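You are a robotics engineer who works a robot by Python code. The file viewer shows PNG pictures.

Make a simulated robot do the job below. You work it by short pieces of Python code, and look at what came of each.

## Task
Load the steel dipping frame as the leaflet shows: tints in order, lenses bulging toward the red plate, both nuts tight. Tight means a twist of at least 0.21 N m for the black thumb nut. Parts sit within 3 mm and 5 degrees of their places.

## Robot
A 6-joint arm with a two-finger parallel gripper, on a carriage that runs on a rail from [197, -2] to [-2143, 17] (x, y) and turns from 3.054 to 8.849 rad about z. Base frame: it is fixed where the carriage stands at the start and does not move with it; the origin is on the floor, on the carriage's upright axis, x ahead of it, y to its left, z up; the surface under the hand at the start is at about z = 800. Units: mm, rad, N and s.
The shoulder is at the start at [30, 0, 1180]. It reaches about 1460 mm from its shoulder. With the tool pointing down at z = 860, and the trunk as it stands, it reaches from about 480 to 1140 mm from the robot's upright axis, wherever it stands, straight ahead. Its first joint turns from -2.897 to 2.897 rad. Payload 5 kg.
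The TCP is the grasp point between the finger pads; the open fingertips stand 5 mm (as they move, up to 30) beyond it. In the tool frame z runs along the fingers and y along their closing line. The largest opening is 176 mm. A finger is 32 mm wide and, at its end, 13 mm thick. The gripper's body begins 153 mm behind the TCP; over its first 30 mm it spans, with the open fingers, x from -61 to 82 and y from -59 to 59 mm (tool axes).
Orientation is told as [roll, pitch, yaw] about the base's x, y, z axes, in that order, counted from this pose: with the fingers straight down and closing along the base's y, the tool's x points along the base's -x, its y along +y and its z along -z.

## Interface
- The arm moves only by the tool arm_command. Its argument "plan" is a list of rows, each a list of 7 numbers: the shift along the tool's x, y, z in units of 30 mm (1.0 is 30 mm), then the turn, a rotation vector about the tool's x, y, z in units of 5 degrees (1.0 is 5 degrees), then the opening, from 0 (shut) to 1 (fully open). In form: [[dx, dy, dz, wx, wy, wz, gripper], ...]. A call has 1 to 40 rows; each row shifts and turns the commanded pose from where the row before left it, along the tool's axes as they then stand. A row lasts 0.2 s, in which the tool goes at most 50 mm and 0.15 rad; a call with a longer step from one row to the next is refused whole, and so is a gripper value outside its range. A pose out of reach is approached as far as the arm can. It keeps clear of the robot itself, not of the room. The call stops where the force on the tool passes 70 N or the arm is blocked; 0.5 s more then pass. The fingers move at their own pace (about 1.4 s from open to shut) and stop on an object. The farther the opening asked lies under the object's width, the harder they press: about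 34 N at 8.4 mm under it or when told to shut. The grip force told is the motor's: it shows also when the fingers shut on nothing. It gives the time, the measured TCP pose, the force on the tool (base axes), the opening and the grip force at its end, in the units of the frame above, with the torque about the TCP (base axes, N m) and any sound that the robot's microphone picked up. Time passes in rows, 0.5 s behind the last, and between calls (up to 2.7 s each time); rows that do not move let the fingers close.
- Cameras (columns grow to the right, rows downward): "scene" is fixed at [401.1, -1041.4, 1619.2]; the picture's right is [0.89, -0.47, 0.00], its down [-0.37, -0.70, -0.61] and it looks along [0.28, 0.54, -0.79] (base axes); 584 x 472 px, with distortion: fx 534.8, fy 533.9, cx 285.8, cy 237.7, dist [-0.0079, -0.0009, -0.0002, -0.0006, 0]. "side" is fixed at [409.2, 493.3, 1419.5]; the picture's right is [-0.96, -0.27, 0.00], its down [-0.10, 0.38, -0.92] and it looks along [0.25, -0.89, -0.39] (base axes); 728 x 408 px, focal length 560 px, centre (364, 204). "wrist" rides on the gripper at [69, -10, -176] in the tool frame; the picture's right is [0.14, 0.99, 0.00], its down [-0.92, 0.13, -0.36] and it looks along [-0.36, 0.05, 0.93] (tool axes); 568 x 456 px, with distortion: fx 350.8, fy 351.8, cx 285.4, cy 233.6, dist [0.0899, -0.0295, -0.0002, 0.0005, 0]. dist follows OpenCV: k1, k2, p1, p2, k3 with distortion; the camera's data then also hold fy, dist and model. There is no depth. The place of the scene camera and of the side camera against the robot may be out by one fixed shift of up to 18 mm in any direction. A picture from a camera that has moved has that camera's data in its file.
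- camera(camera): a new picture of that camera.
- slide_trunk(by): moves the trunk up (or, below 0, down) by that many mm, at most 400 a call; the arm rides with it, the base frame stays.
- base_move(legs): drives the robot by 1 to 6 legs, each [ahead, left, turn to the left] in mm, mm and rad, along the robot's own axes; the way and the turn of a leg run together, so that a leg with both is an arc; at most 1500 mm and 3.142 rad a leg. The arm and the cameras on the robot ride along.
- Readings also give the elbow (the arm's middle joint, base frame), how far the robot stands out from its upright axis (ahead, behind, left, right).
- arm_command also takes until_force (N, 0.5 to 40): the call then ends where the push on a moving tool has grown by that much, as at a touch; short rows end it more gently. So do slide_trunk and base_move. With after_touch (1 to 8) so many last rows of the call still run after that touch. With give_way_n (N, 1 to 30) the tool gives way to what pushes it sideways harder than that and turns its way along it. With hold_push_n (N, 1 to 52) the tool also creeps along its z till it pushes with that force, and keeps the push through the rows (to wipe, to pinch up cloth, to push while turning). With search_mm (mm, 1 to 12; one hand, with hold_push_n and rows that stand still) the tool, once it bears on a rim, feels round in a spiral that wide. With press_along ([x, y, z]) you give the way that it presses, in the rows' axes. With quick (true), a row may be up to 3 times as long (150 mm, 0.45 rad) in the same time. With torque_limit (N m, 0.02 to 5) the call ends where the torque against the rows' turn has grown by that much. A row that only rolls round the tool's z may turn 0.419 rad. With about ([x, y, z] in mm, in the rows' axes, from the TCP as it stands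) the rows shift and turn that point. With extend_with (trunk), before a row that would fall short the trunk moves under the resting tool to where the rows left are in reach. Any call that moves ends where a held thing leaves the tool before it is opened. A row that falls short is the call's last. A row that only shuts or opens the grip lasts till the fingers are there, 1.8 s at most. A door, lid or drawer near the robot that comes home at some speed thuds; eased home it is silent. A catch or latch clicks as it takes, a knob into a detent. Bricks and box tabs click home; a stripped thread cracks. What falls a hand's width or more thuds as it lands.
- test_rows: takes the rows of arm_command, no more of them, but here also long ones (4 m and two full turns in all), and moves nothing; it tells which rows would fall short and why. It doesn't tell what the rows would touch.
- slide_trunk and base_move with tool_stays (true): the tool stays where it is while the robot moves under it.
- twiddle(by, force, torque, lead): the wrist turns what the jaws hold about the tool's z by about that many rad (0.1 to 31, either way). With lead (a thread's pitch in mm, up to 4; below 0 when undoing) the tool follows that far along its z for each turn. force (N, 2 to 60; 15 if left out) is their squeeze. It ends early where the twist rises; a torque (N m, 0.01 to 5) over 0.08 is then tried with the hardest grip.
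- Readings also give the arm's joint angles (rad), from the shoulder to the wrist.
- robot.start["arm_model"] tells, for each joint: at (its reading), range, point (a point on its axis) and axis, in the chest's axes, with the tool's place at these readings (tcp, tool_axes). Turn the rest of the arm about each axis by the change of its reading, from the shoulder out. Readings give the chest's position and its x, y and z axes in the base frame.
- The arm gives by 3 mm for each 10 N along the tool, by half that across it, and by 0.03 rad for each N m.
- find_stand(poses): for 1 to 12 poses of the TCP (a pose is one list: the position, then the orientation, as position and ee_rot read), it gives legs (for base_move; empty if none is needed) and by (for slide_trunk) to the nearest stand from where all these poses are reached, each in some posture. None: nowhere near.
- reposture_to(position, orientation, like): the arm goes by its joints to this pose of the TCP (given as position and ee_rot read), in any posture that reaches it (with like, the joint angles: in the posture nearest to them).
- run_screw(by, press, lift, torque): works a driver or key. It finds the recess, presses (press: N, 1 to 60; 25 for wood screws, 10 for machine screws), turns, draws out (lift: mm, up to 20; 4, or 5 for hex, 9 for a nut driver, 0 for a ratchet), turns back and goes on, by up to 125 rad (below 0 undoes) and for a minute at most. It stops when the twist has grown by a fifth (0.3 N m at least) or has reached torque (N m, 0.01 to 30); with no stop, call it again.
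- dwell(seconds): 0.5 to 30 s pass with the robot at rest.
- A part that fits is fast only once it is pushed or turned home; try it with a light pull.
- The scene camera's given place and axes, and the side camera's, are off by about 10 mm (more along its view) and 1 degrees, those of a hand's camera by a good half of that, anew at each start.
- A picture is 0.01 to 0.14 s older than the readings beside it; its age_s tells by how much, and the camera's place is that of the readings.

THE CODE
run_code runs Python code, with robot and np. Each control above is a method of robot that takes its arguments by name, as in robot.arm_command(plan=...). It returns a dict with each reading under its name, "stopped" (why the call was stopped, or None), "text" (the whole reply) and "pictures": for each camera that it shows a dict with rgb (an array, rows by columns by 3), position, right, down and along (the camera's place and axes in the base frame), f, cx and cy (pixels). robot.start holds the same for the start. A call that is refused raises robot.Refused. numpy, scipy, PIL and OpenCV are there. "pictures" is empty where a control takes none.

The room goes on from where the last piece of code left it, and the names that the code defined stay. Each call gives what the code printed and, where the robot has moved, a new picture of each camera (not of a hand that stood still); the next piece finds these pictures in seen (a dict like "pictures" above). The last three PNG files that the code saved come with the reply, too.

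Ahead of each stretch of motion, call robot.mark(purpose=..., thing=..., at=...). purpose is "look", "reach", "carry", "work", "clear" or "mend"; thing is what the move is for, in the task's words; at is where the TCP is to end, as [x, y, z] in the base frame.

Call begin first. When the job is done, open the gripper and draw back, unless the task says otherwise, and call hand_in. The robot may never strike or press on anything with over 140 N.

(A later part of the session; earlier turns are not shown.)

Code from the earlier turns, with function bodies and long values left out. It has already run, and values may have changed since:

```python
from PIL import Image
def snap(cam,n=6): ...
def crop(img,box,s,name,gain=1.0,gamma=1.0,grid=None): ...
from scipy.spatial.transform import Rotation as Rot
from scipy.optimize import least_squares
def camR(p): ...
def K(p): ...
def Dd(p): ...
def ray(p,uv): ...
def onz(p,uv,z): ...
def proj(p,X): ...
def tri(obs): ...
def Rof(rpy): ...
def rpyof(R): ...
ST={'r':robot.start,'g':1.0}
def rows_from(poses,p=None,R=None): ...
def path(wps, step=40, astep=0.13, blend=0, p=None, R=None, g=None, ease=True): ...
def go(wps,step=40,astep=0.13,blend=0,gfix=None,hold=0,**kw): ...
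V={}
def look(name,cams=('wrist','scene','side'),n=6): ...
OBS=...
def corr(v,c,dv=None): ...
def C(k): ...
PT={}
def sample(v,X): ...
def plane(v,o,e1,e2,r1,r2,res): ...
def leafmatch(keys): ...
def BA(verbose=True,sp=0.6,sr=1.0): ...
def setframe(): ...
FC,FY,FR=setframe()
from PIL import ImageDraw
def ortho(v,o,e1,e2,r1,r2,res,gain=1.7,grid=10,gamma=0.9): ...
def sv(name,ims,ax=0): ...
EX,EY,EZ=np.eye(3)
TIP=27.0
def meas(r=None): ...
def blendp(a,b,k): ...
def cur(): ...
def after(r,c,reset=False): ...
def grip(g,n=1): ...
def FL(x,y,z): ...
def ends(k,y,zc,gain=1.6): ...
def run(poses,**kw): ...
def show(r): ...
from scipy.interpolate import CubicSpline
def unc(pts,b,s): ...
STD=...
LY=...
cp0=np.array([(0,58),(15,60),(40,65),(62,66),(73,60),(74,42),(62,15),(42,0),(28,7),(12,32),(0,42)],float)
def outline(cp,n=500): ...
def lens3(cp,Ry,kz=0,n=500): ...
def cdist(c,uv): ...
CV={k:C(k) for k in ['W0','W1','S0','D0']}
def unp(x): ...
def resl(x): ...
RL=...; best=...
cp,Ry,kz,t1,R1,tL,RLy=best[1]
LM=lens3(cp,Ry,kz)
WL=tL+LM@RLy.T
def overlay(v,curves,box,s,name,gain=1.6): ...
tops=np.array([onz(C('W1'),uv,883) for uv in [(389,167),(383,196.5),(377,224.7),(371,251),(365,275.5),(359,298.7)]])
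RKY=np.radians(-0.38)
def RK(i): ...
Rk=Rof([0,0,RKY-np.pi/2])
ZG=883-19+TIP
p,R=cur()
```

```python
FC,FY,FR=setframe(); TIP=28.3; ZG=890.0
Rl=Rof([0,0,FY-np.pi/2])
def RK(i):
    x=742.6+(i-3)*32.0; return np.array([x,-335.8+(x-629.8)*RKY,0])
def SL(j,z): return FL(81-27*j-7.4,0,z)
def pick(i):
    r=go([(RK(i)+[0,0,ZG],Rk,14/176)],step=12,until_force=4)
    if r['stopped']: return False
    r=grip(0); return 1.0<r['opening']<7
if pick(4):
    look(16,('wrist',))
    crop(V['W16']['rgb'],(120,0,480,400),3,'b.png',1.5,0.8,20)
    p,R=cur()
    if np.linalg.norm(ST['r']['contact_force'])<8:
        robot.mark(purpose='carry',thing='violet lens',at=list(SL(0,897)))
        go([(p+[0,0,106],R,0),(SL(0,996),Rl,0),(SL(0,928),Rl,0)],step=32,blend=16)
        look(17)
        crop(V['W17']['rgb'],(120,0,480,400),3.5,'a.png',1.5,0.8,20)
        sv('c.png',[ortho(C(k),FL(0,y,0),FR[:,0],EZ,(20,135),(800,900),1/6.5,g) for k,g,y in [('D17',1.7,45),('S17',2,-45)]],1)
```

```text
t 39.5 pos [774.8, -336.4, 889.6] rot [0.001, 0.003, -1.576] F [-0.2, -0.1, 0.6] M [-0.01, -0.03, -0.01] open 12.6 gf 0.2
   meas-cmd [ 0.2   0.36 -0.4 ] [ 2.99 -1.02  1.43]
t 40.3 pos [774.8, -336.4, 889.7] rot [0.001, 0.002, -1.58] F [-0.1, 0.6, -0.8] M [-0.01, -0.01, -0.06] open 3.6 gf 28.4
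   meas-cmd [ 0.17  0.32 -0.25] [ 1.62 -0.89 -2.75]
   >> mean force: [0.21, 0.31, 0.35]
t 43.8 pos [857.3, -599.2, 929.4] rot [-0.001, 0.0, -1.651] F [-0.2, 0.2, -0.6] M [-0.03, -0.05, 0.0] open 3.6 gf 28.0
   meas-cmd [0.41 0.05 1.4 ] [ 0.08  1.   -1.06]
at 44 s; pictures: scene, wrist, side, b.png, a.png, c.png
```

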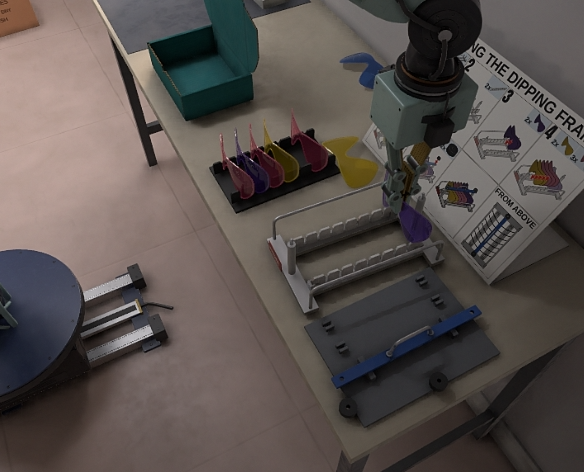

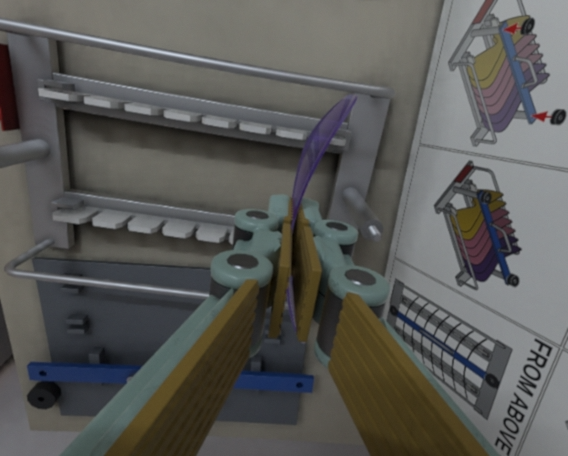

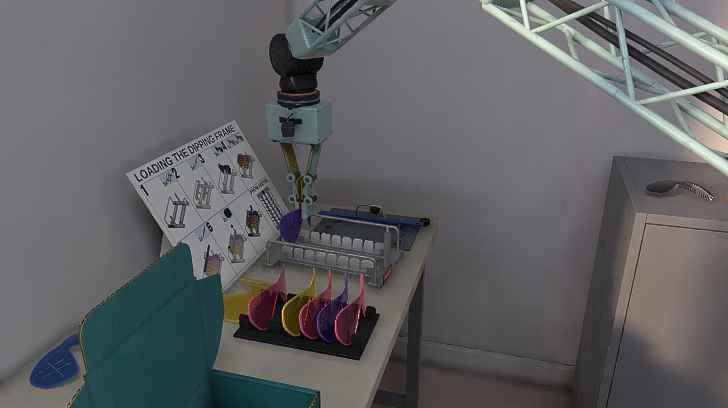

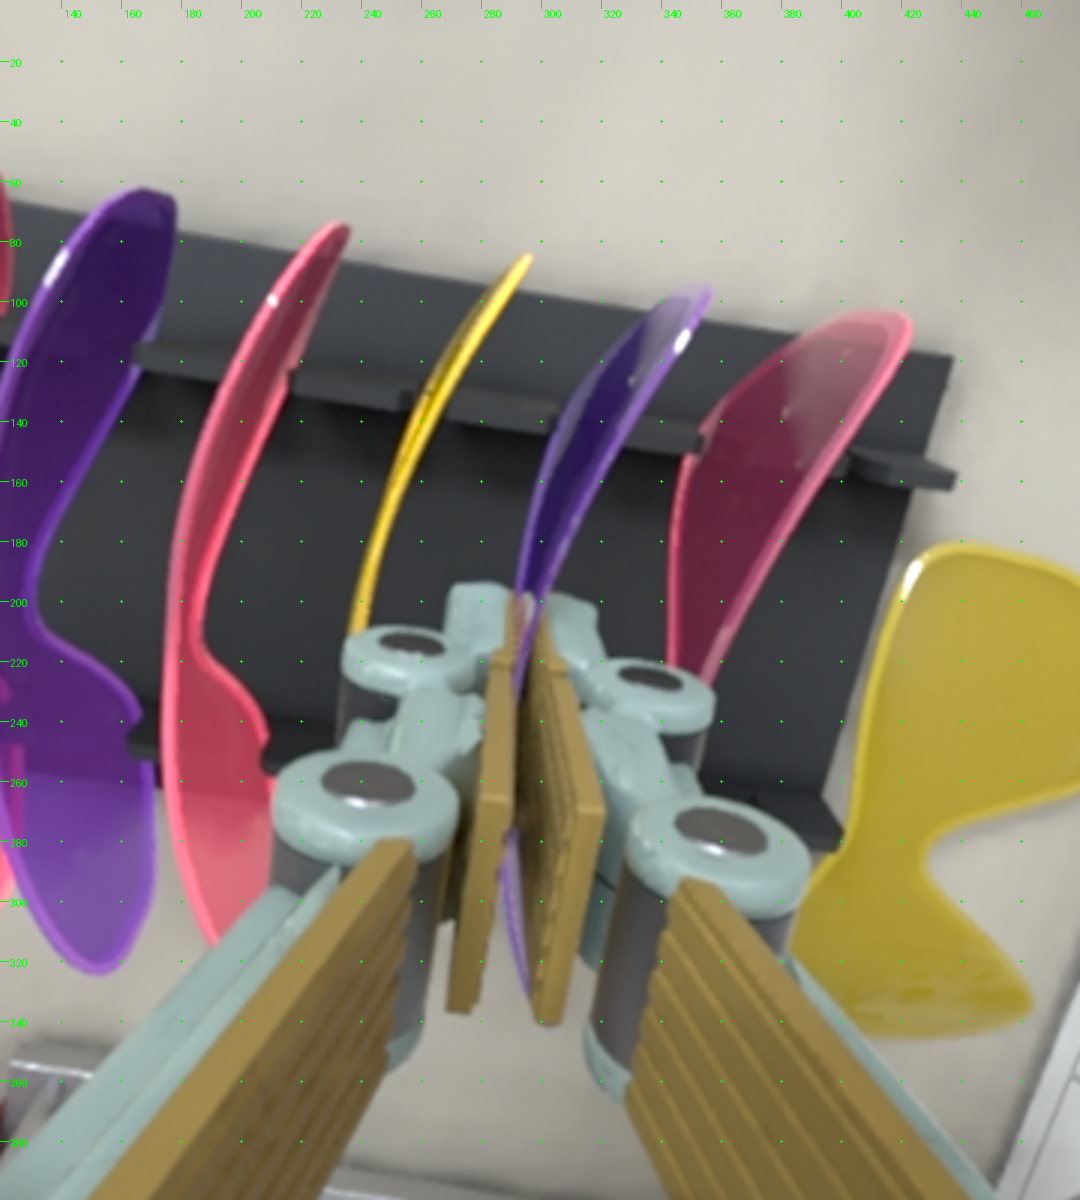

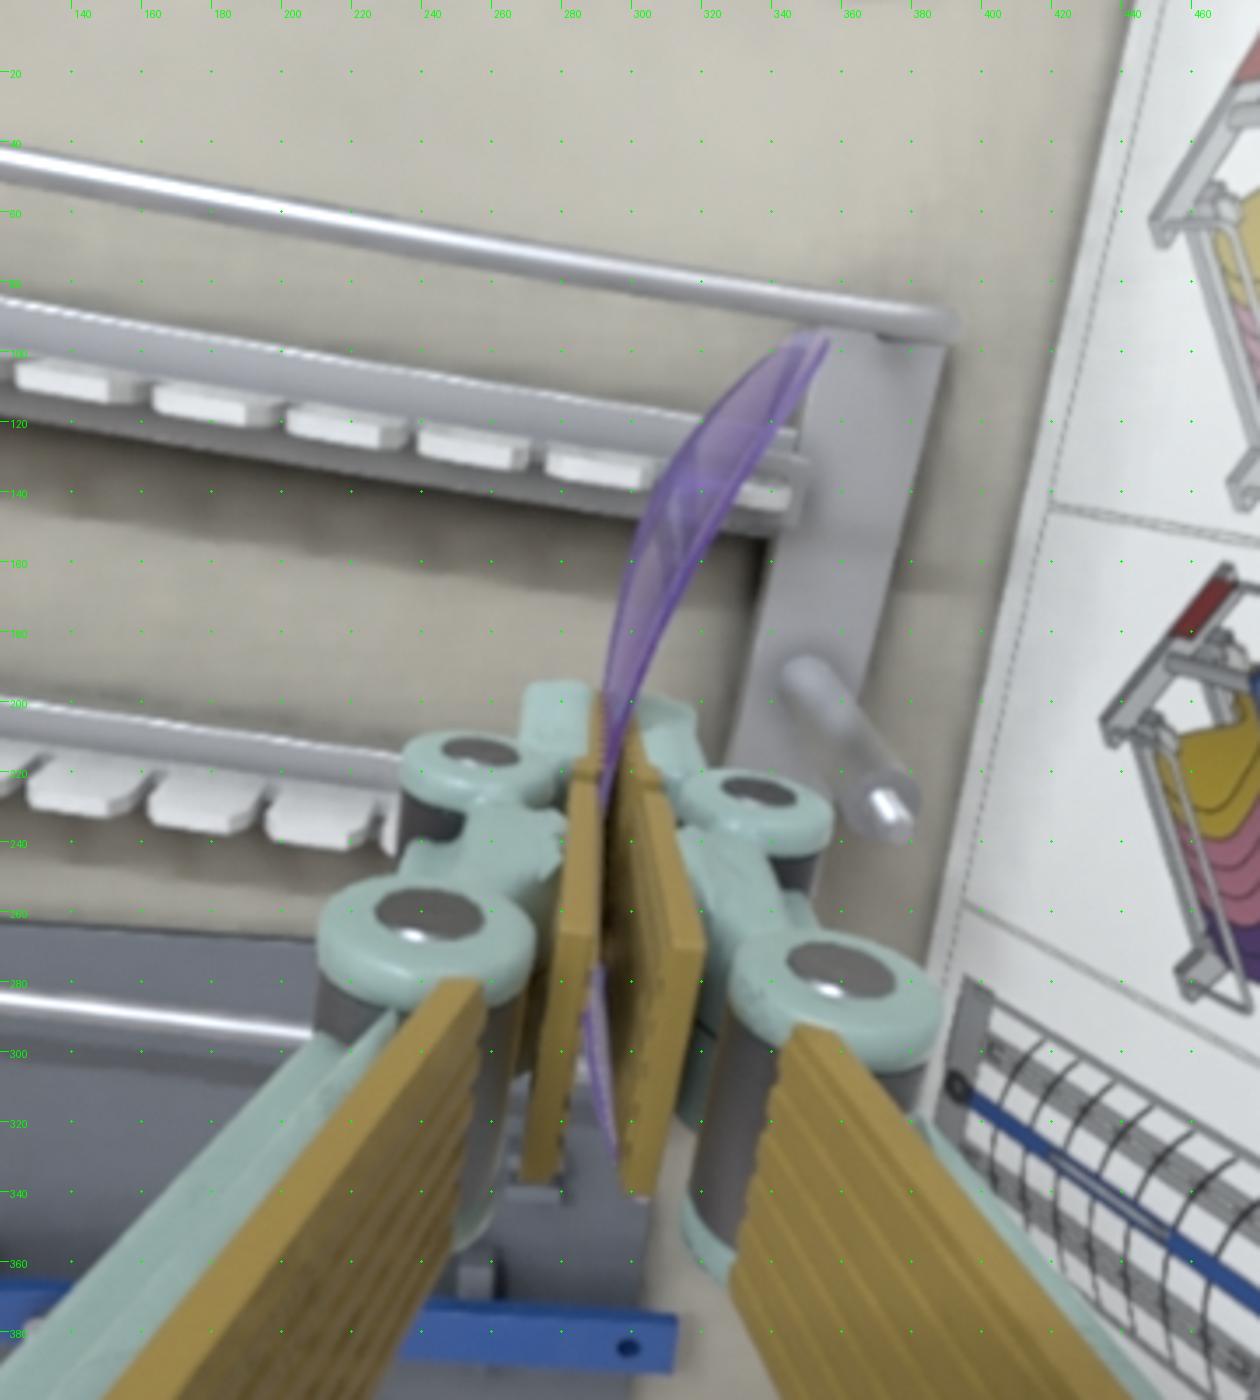

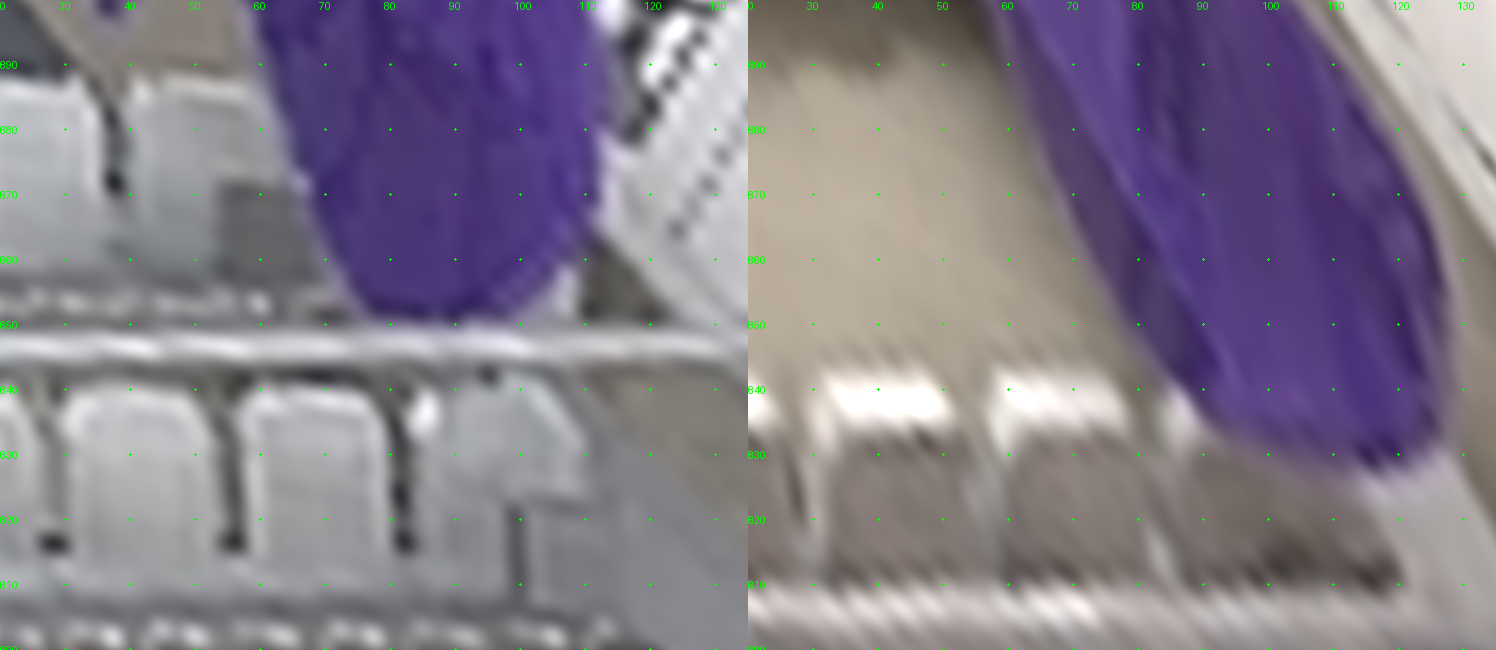

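```python
def lenscheck(k,j,name='a.png'):
    v=C(k); zt=V[k]['tp'][2]; x0=81-27*j
    sv(name,[ortho(v,FL(0,0,z),FR[:,0],FR[:,1],(x0-35,x0+25),(20,90),1/8,1.6,grid=5) for z in (839,zt-79,zt-25)],1)
    print('tcp local',FR.T@(V[k]['tp']-FC))
lenscheck('W17',0)
sv('b.png',[ortho(C('W17'),FL(0,0,z),FR[:,0],FR[:,1],(90,150),r,1/8,1.6,grid=5) for z,r in ((866,(50,100)),(906,(-25,25)),(892,(-25,25)))],1)
sv('c.png',[ortho(C('W16'),RK(4)+[7.5,0,z],EX,EY,(-35,25),(20,90),1/8,2.2,grid=5) for z in (831,890-79,890-25)],1)
```

```text
tcp local [ 73.64   0.01 928.14]
at 44 s; pictures: a.png, b.png, c.png
```

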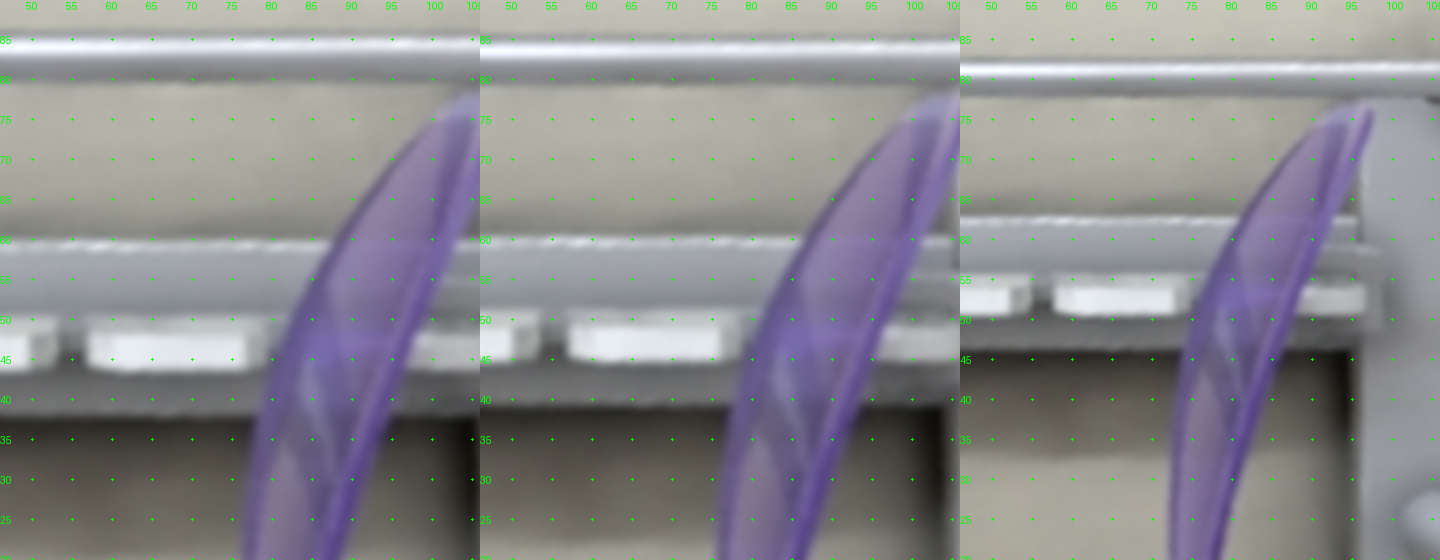

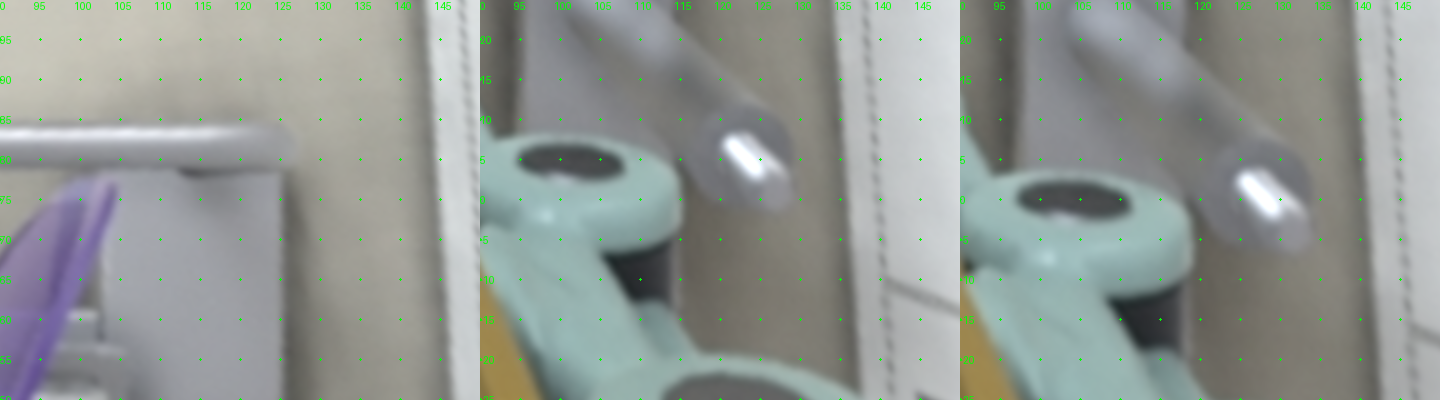

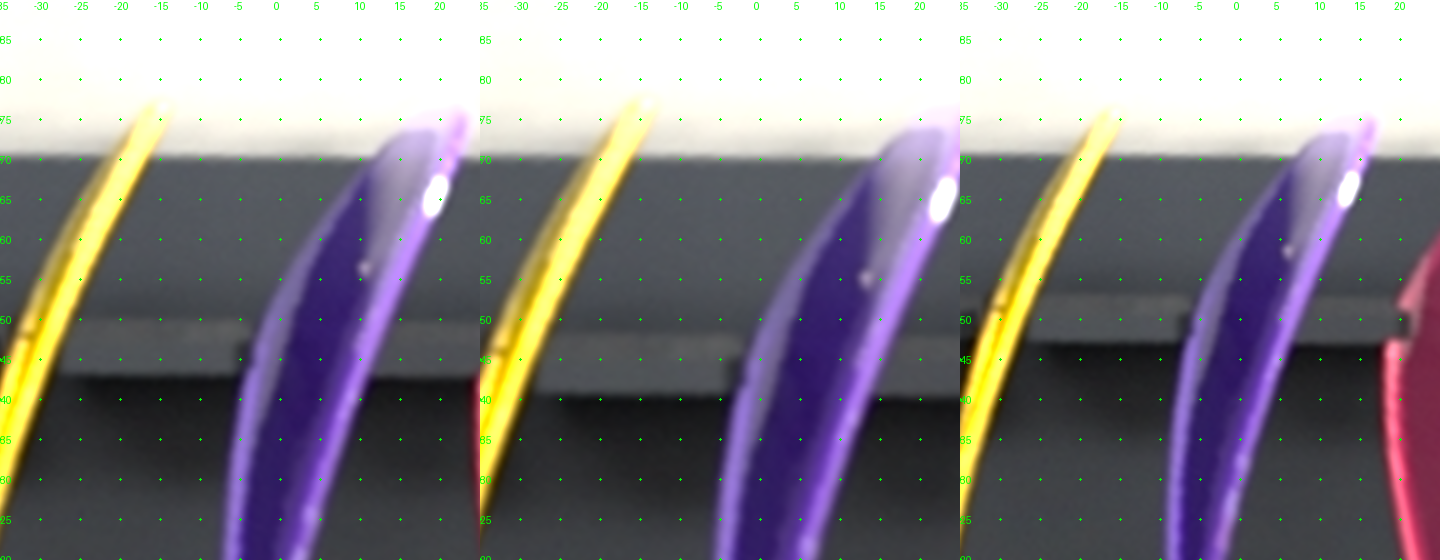

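```python
p,R=cur(); q=p+FR@[0,-0.3,0]
r=go([(np.array([q[0],q[1],892]),R,0)],step=4,until_force=4,hold=2)
look(18)
crop(V['W18']['rgb'],(120,0,480,400),3.5,'a.png',1.5,0.8,20)
sv('c.png',[ortho(C(k),FL(0,y,0),FR[:,0],EZ,(20,135),(800,900),1/6.5,g) for k,g,y in [('D18',1.7,45),('S18',2,-45)]],1)
```

```text
t 46.6 pos [856.8, -599.8, 895.3] rot [-0.001, 0.002, -1.651] F [0.1, 0.2, 0.4] M [0.01, -0.04, 0.02] open 3.6 gf 28.2
   meas-cmd [-0.11 -0.28  0.  ] [ 2.07  0.74 -0.96]
   >> stopped in row 11: the force on the tool changed by as much as was asked; the commanded pose now lies on the row's line, as far along as the tool got
at 47 s; pictures: scene, wrist, side, a.png, c.png
```

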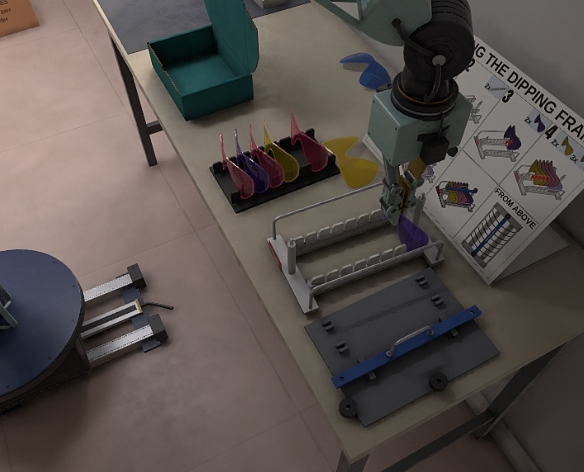

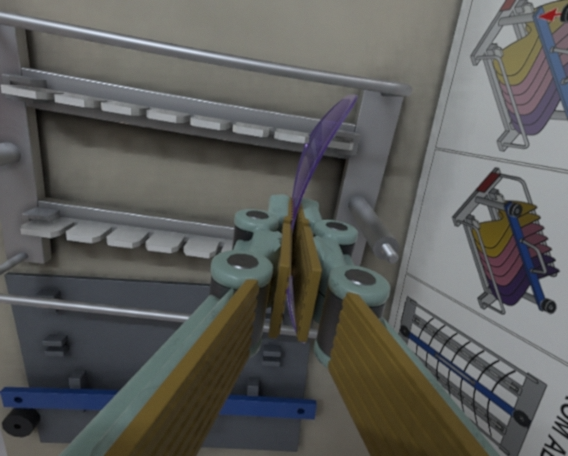

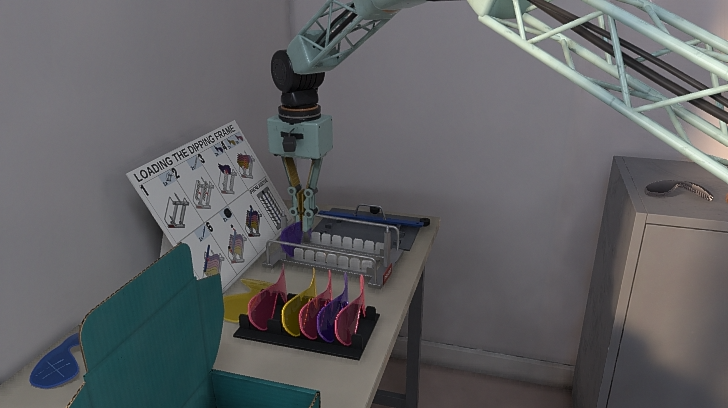

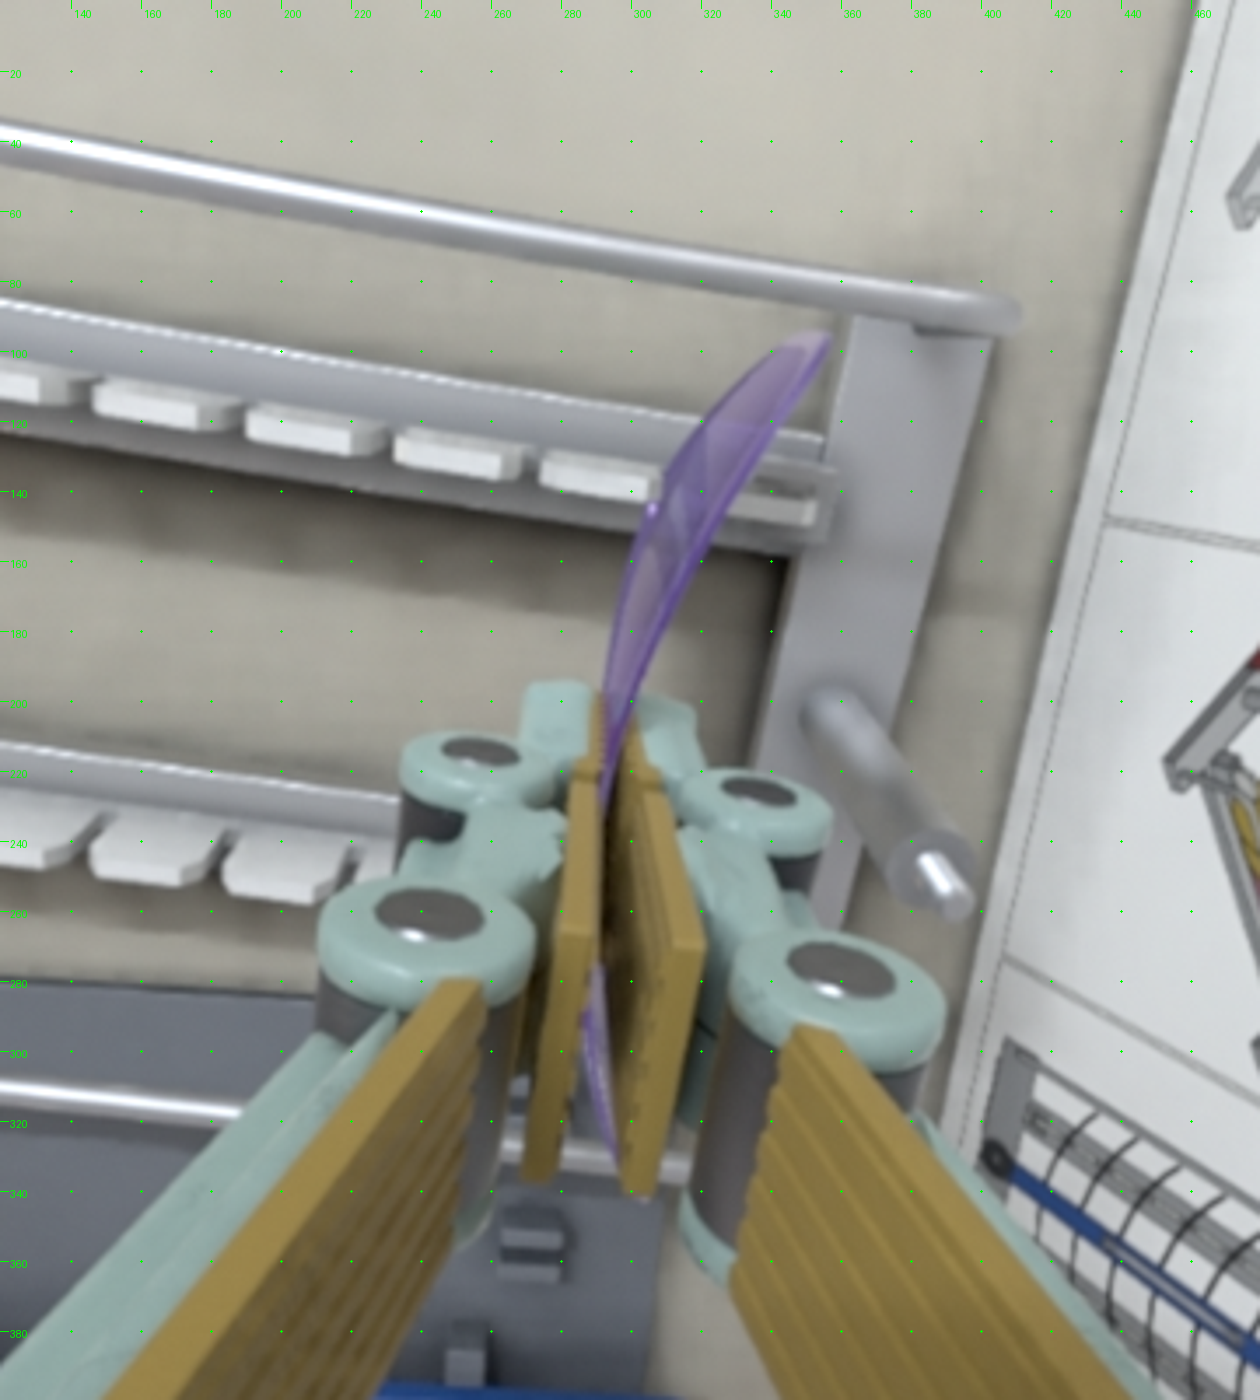

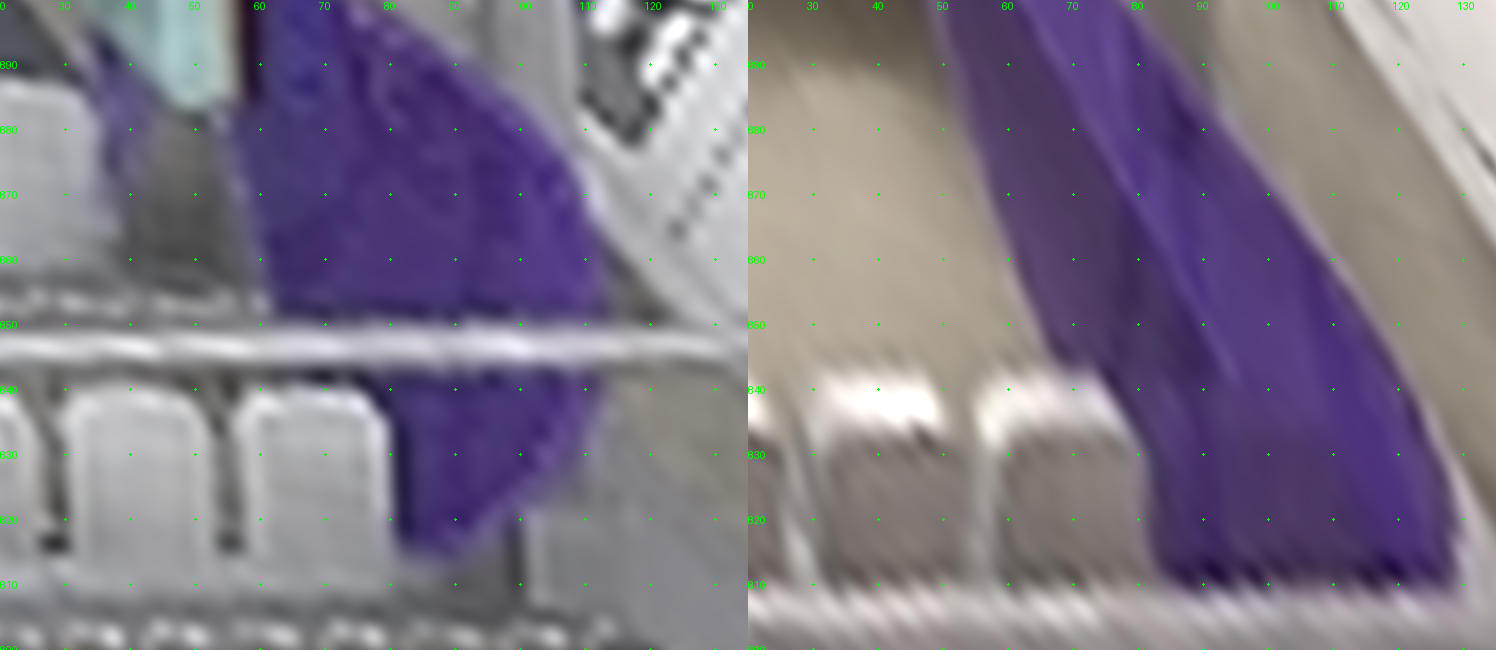

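```python
def release_to(i,thing,prev):
    p,R=cur()
    robot.mark(purpose='clear',thing=prev,at=list(p+[0,0,45]))
    grip(11/176)
    robot.mark(purpose='reach',thing=thing,at=list(RK(i)+[0,0,ZG]))
    p,R=cur()
    go([(p+[0,0,30],R,11/176),(np.array([p[0],p[1],958]),R,15/176),(RK(i)+[0,0,955],Rk,15/176),(RK(i)+[0,0,918],Rk,15/176)],step=36,blend=15)
def pick(i):
    r=go([(RK(i)+[0,0,ZG],Rk,15/176)],step=12,until_force=4)
    if r['stopped']: return False
    r=grip(0); return 1.5<r['opening']<6 and np.linalg.norm(r['contact_force'])<7
def carry(j,thing):
    p,R=cur()
    robot.mark(purpose='carry',thing=thing,at=list(SL(j,895)))
    go([(p+[0,0,108],R,0),(SL(j,998),Rl,0),(SL(j,926),Rl,0)],step=34,blend=16)
def SL(j,z): return FL(81-27*j-7.2,-0.3,z)
release_to(1,'second violet lens','violet lens')
look(19)
sv('b.png',[ortho(C('W19'),[0,0,881],EX,EY,(630,850),(-420,-250),1/5,1.5)])
if pick(1):
    carry(1,'second violet lens'); look(20); lenscheck('W20',1)
    crop(V['S19']['rgb'],(360,160,460,270),9,'c.png',1.9,0.8,10)
```

```text
t 47.1 pos [856.7, -599.7, 895.2] rot [-0.001, 0.002, -1.651] F [-0.2, -0.6, -0.1] M [0.02, 0.0, 0.04] open 10.9 gf 0.0
   meas-cmd [-0.21 -0.18 -0.1 ] [ 2.07  0.74 -0.96]
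   >> mean force: [0.15, 0.17, 0.05]
t 50.2 pos [679.8, -337.1, 919.9] rot [0.0, -0.001, -1.583] F [-0.8, -0.7, 0.1] M [-0.04, -0.08, 0.01] open 14.9 gf 0.2
   meas-cmd [ 1.2  -0.98  1.9 ] [-1.    0.01 -5.57]
t 51.7 pos [680.2, -336.3, 889.2] rot [0.001, 0.0, -1.576] F [0.4, -0.1, -0.7] M [0.03, 0.01, 0.03] open 14.9 gf 0.0
   meas-cmd [ 1.6  -0.18 -0.8 ] [-0.01 -1.    1.43]
t 52.5 pos [680.0, -336.2, 889.3] rot [0.001, 0.0, -1.576] F [-0.9, 0.0, -0.2] M [0.0, -0.01, -0.03] open 2.9 gf 28.2
   meas-cmd [ 1.17 -0.05 -0.59] [-0.01 -0.86  1.22]
   >> mean force: [-0.1, -0.05, -0.1]
t 56.0 pos [829.1, -595.2, 925.5] rot [0.0, 0.001, -1.65] F [0.2, 0.3, -0.2] M [-0.06, -0.07, -0.01] open 2.9 gf 29.0
   meas-cmd [-1.05  2.23 -0.5 ] [ 1.   -0.08 -0.06]
tcp local [ 46.66  -0.06 925.94]
at 56 s; pictures: scene, wrist, side, b.png, a.png, c.png
```

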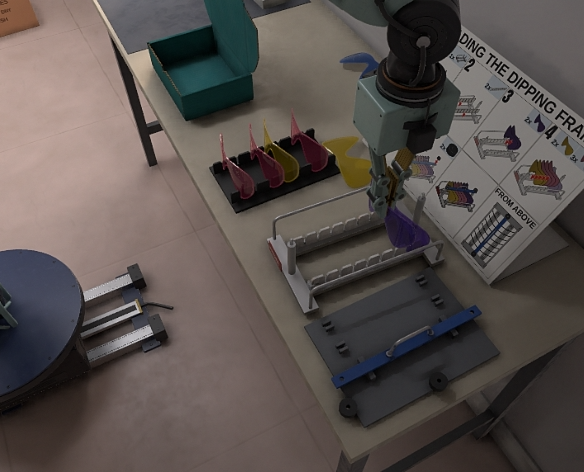

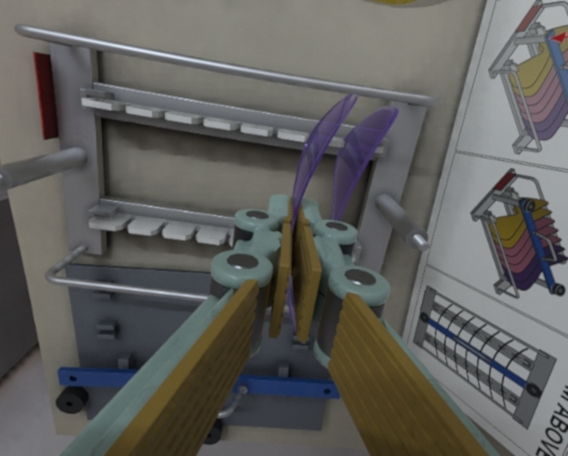

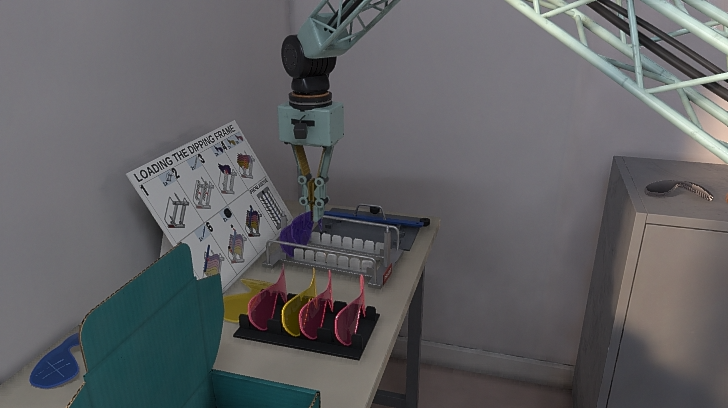

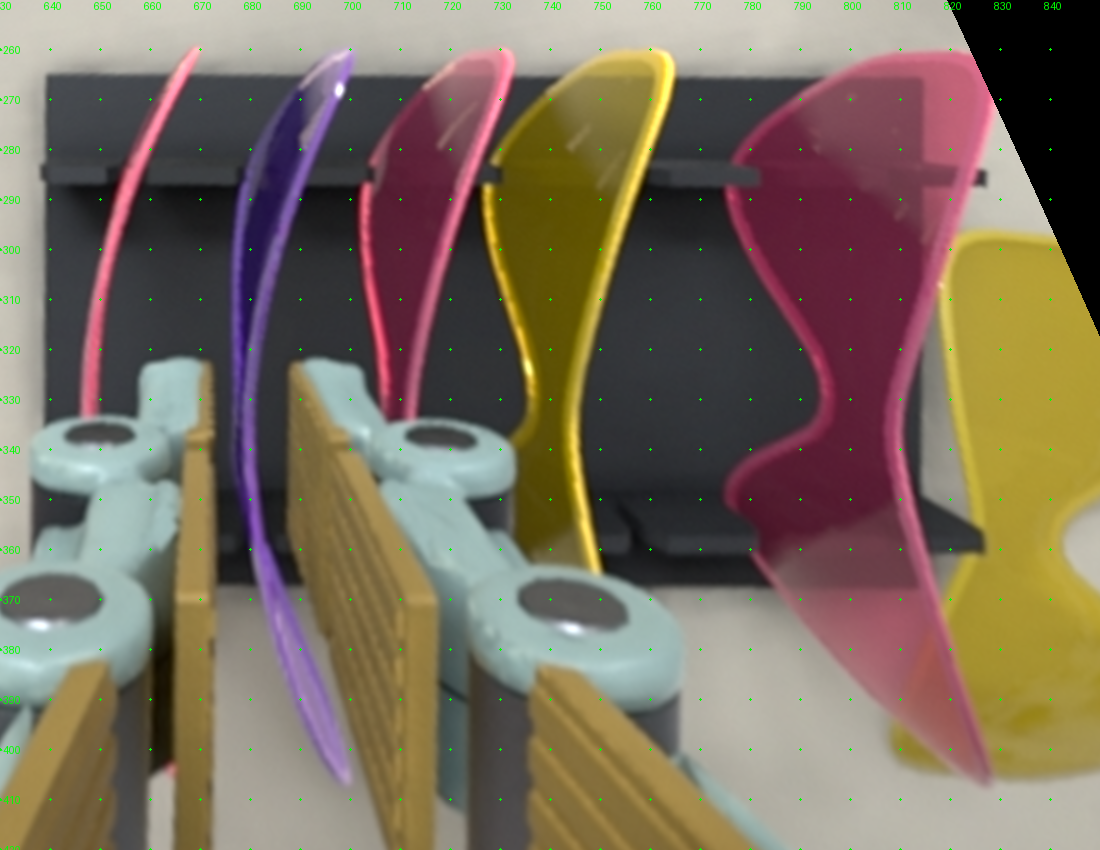

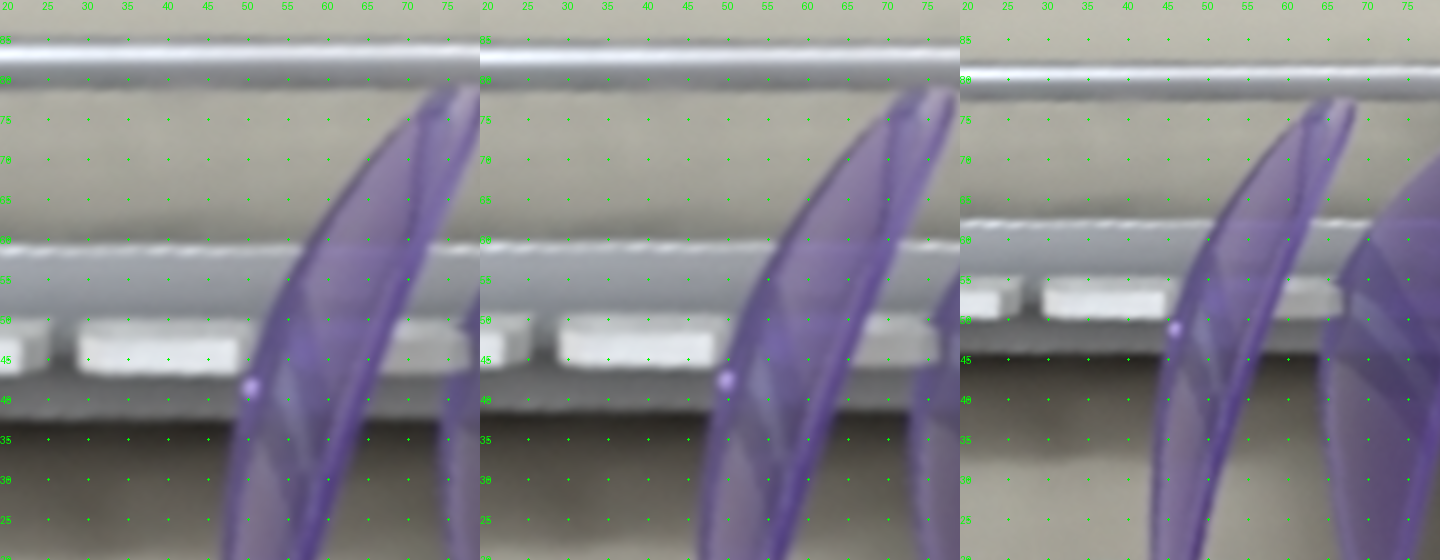

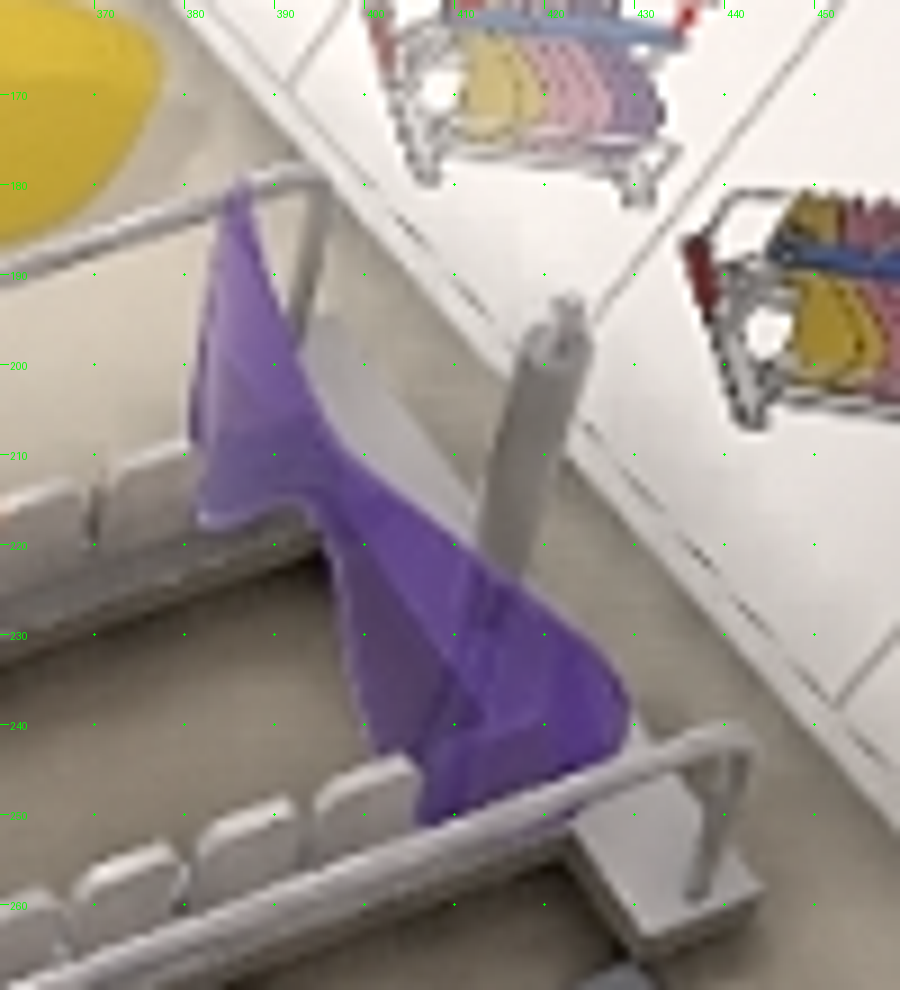

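```python
def lower(dx,dy,zexp=895.3):
    p,R=cur(); q=p+FR@[dx,dy,0]
    r=go([(q+[0,0,-5],R,0),(np.array([q[0],q[1],zexp-4]),R,0)],step=4,until_force=4,hold=2)
    return r['position'][2]<zexp+1.8
def cycle(dx,dy,i,j,thing,prev,n):
    if lower(dx,dy):
        look(n,('wrist',),3)
        release_to(i,thing,prev); look(n+1,n=3)
        crop(V['S%d'%(n+1)]['rgb'],(280,160,460,300),6,'c.png',1.9,0.8,10)
        if pick(i):
            carry(j,thing); look(n+2); lenscheck('W%d'%(n+2),j)
cycle(1.2,-1.4,5,2,'first pink lens','second violet lens',21)
```

```text
t 58.5 pos [831.0, -598.2, 895.1] rot [0.002, 0.0, -1.651] F [-0.3, 0.7, 0.8] M [0.01, 0.01, -0.01] open 2.9 gf 28.7
   meas-cmd [-0.12  0.48  0.  ] [-0.27 -1.98 -1.06]
   >> stopped in row 10: the force on the tool changed by as much as was asked; the commanded pose now lies on the row's line, as far along as the tool got
t 59.0 pos [832.3, -598.4, 895.4] rot [0.002, 0.0, -1.651] F [-0.2, -0.4, 0.1] M [0.01, 0.03, 0.03] open 10.5 gf 0.0
   meas-cmd [1.18 0.28 0.3 ] [-0.27 -1.98 -1.06]
   >> mean force: [-0.25, 0.01, 0.33]
t 61.7 pos [807.3, -336.7, 919.9] rot [0.003, 0.0, -1.573] F [0.4, -0.9, 0.7] M [-0.03, -0.02, 0.03] open 14.8 gf 0.1
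   meas-cmd [0.7  0.27 1.9 ] [-0.01 -3.    4.43]
t 63.2 pos [807.1, -336.6, 891.5] rot [0.003, 0.002, -1.573] F [0.2, 0.0, 0.3] M [-0.03, 0.04, 0.02] open 14.8 gf 0.0
   meas-cmd [0.5  0.37 1.5 ] [ 1.99 -3.01  4.43]
t 64.0 pos [807.1, -336.6, 891.7] rot [0.004, 0.002, -1.581] F [-0.6, 0.2, 0.2] M [0.01, -0.02, 0.02] open 3.3 gf 28.2
   meas-cmd [0.43 0.32 1.49] [ 1.68 -3.59 -4.21]
   >> mean force: [0.35, -0.18, 0.19]
t 67.3 pos [803.9, -595.0, 925.0] rot [0.0, 0.001, -1.651] F [0.8, 0.2, -0.9] M [0.01, -0.03, 0.0] open 3.3 gf 27.9
   meas-cmd [ 0.66  0.3  -1.  ] [ 1.   -0.08 -1.06]
tcp local [ 19.87  -0.26 925.89]
at 67 s; pictures: scene, wrist, side, c.png, a.png
```

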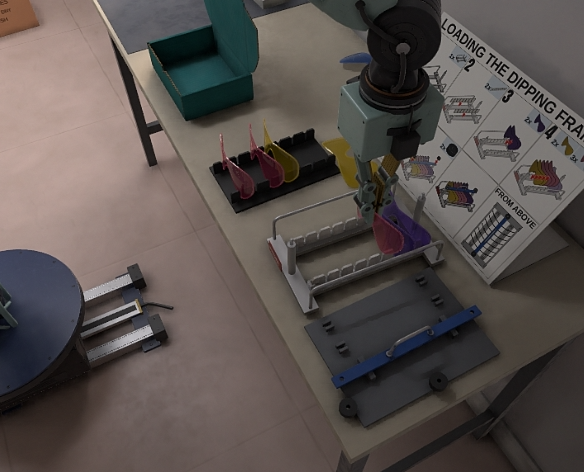

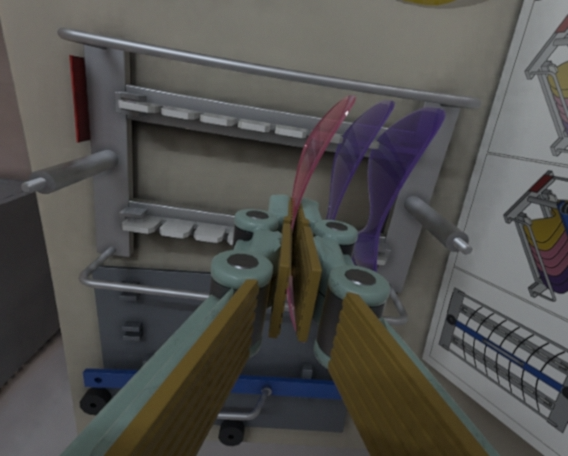

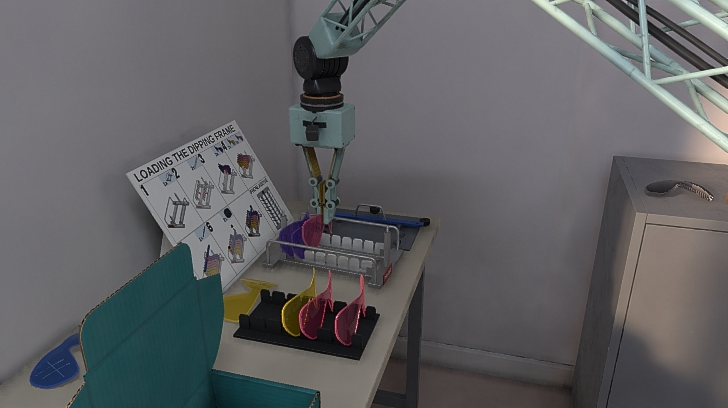

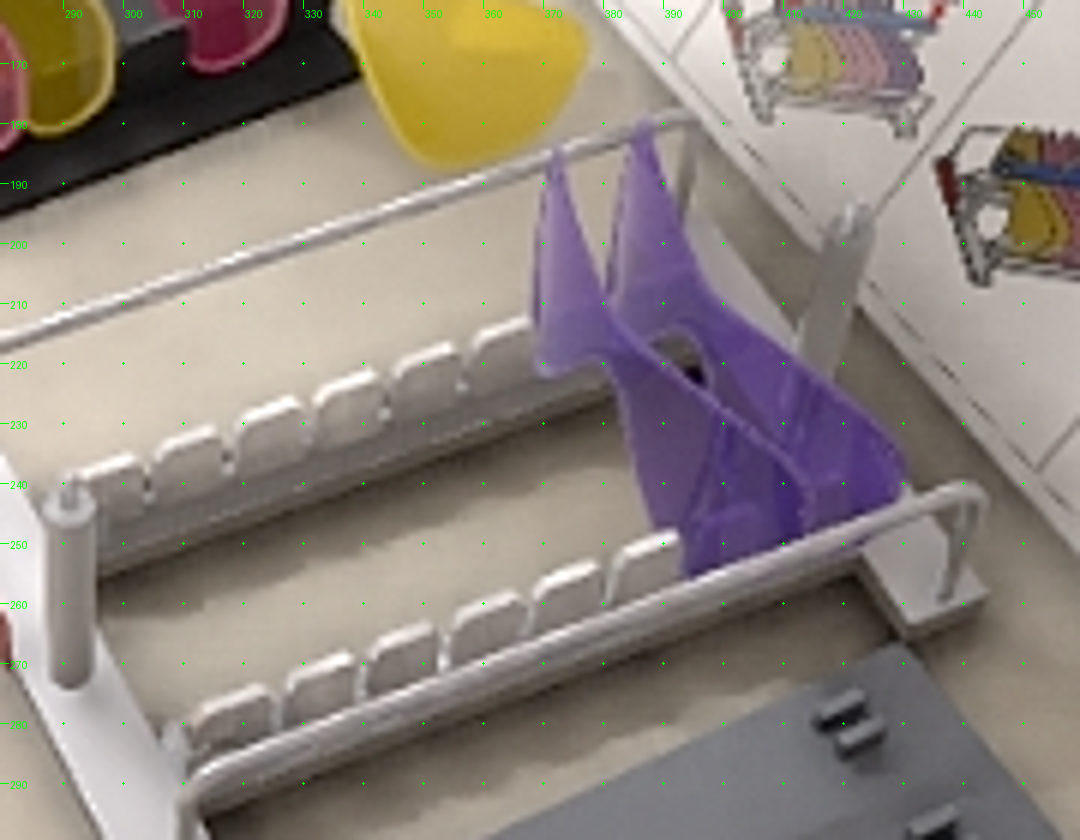

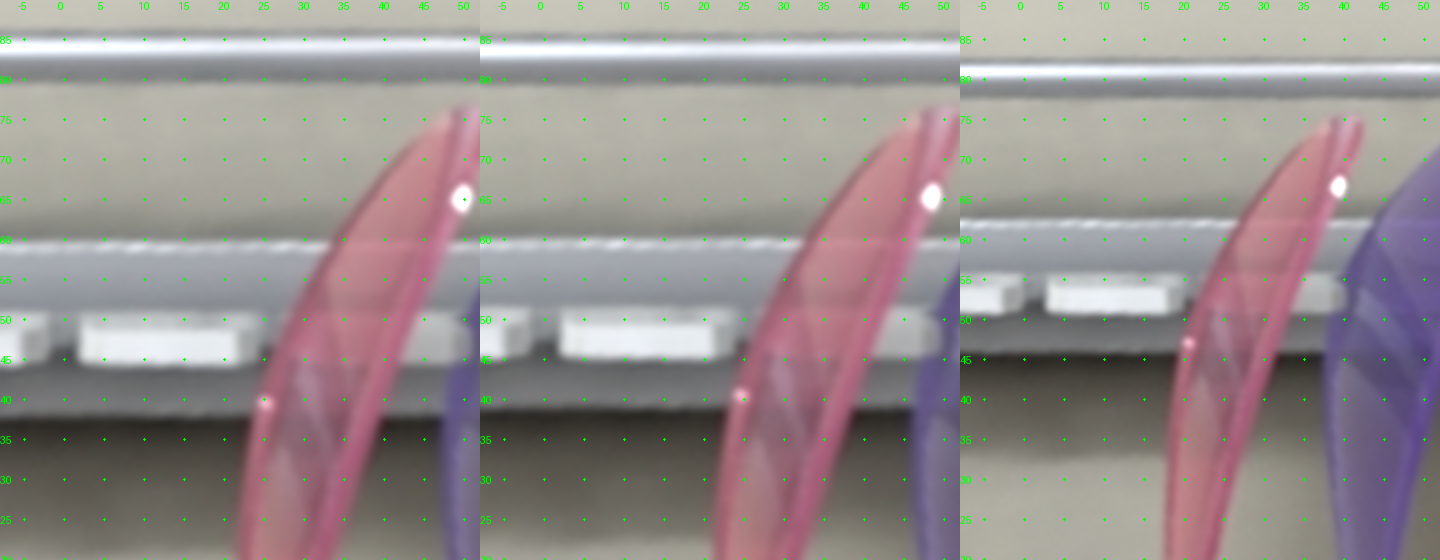

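```python
cycle(-0.4,1.0,2,3,'second pink lens','first pink lens',24)
```

```text
t 69.8 pos [802.2, -594.1, 897.2] rot [-0.001, 0.001, -1.651] F [0.4, 0.0, 0.5] M [0.05, 0.03, 0.02] open 3.3 gf 28.2
   meas-cmd [-0.79  0.14  0.  ] [ 0.97  0.93 -0.94]
   >> stopped in row 10: the force on the tool changed by as much as was asked; the commanded pose now lies on the row's line, as far along as the tool got
at 70 s; pictures: scene, wrist, side
```

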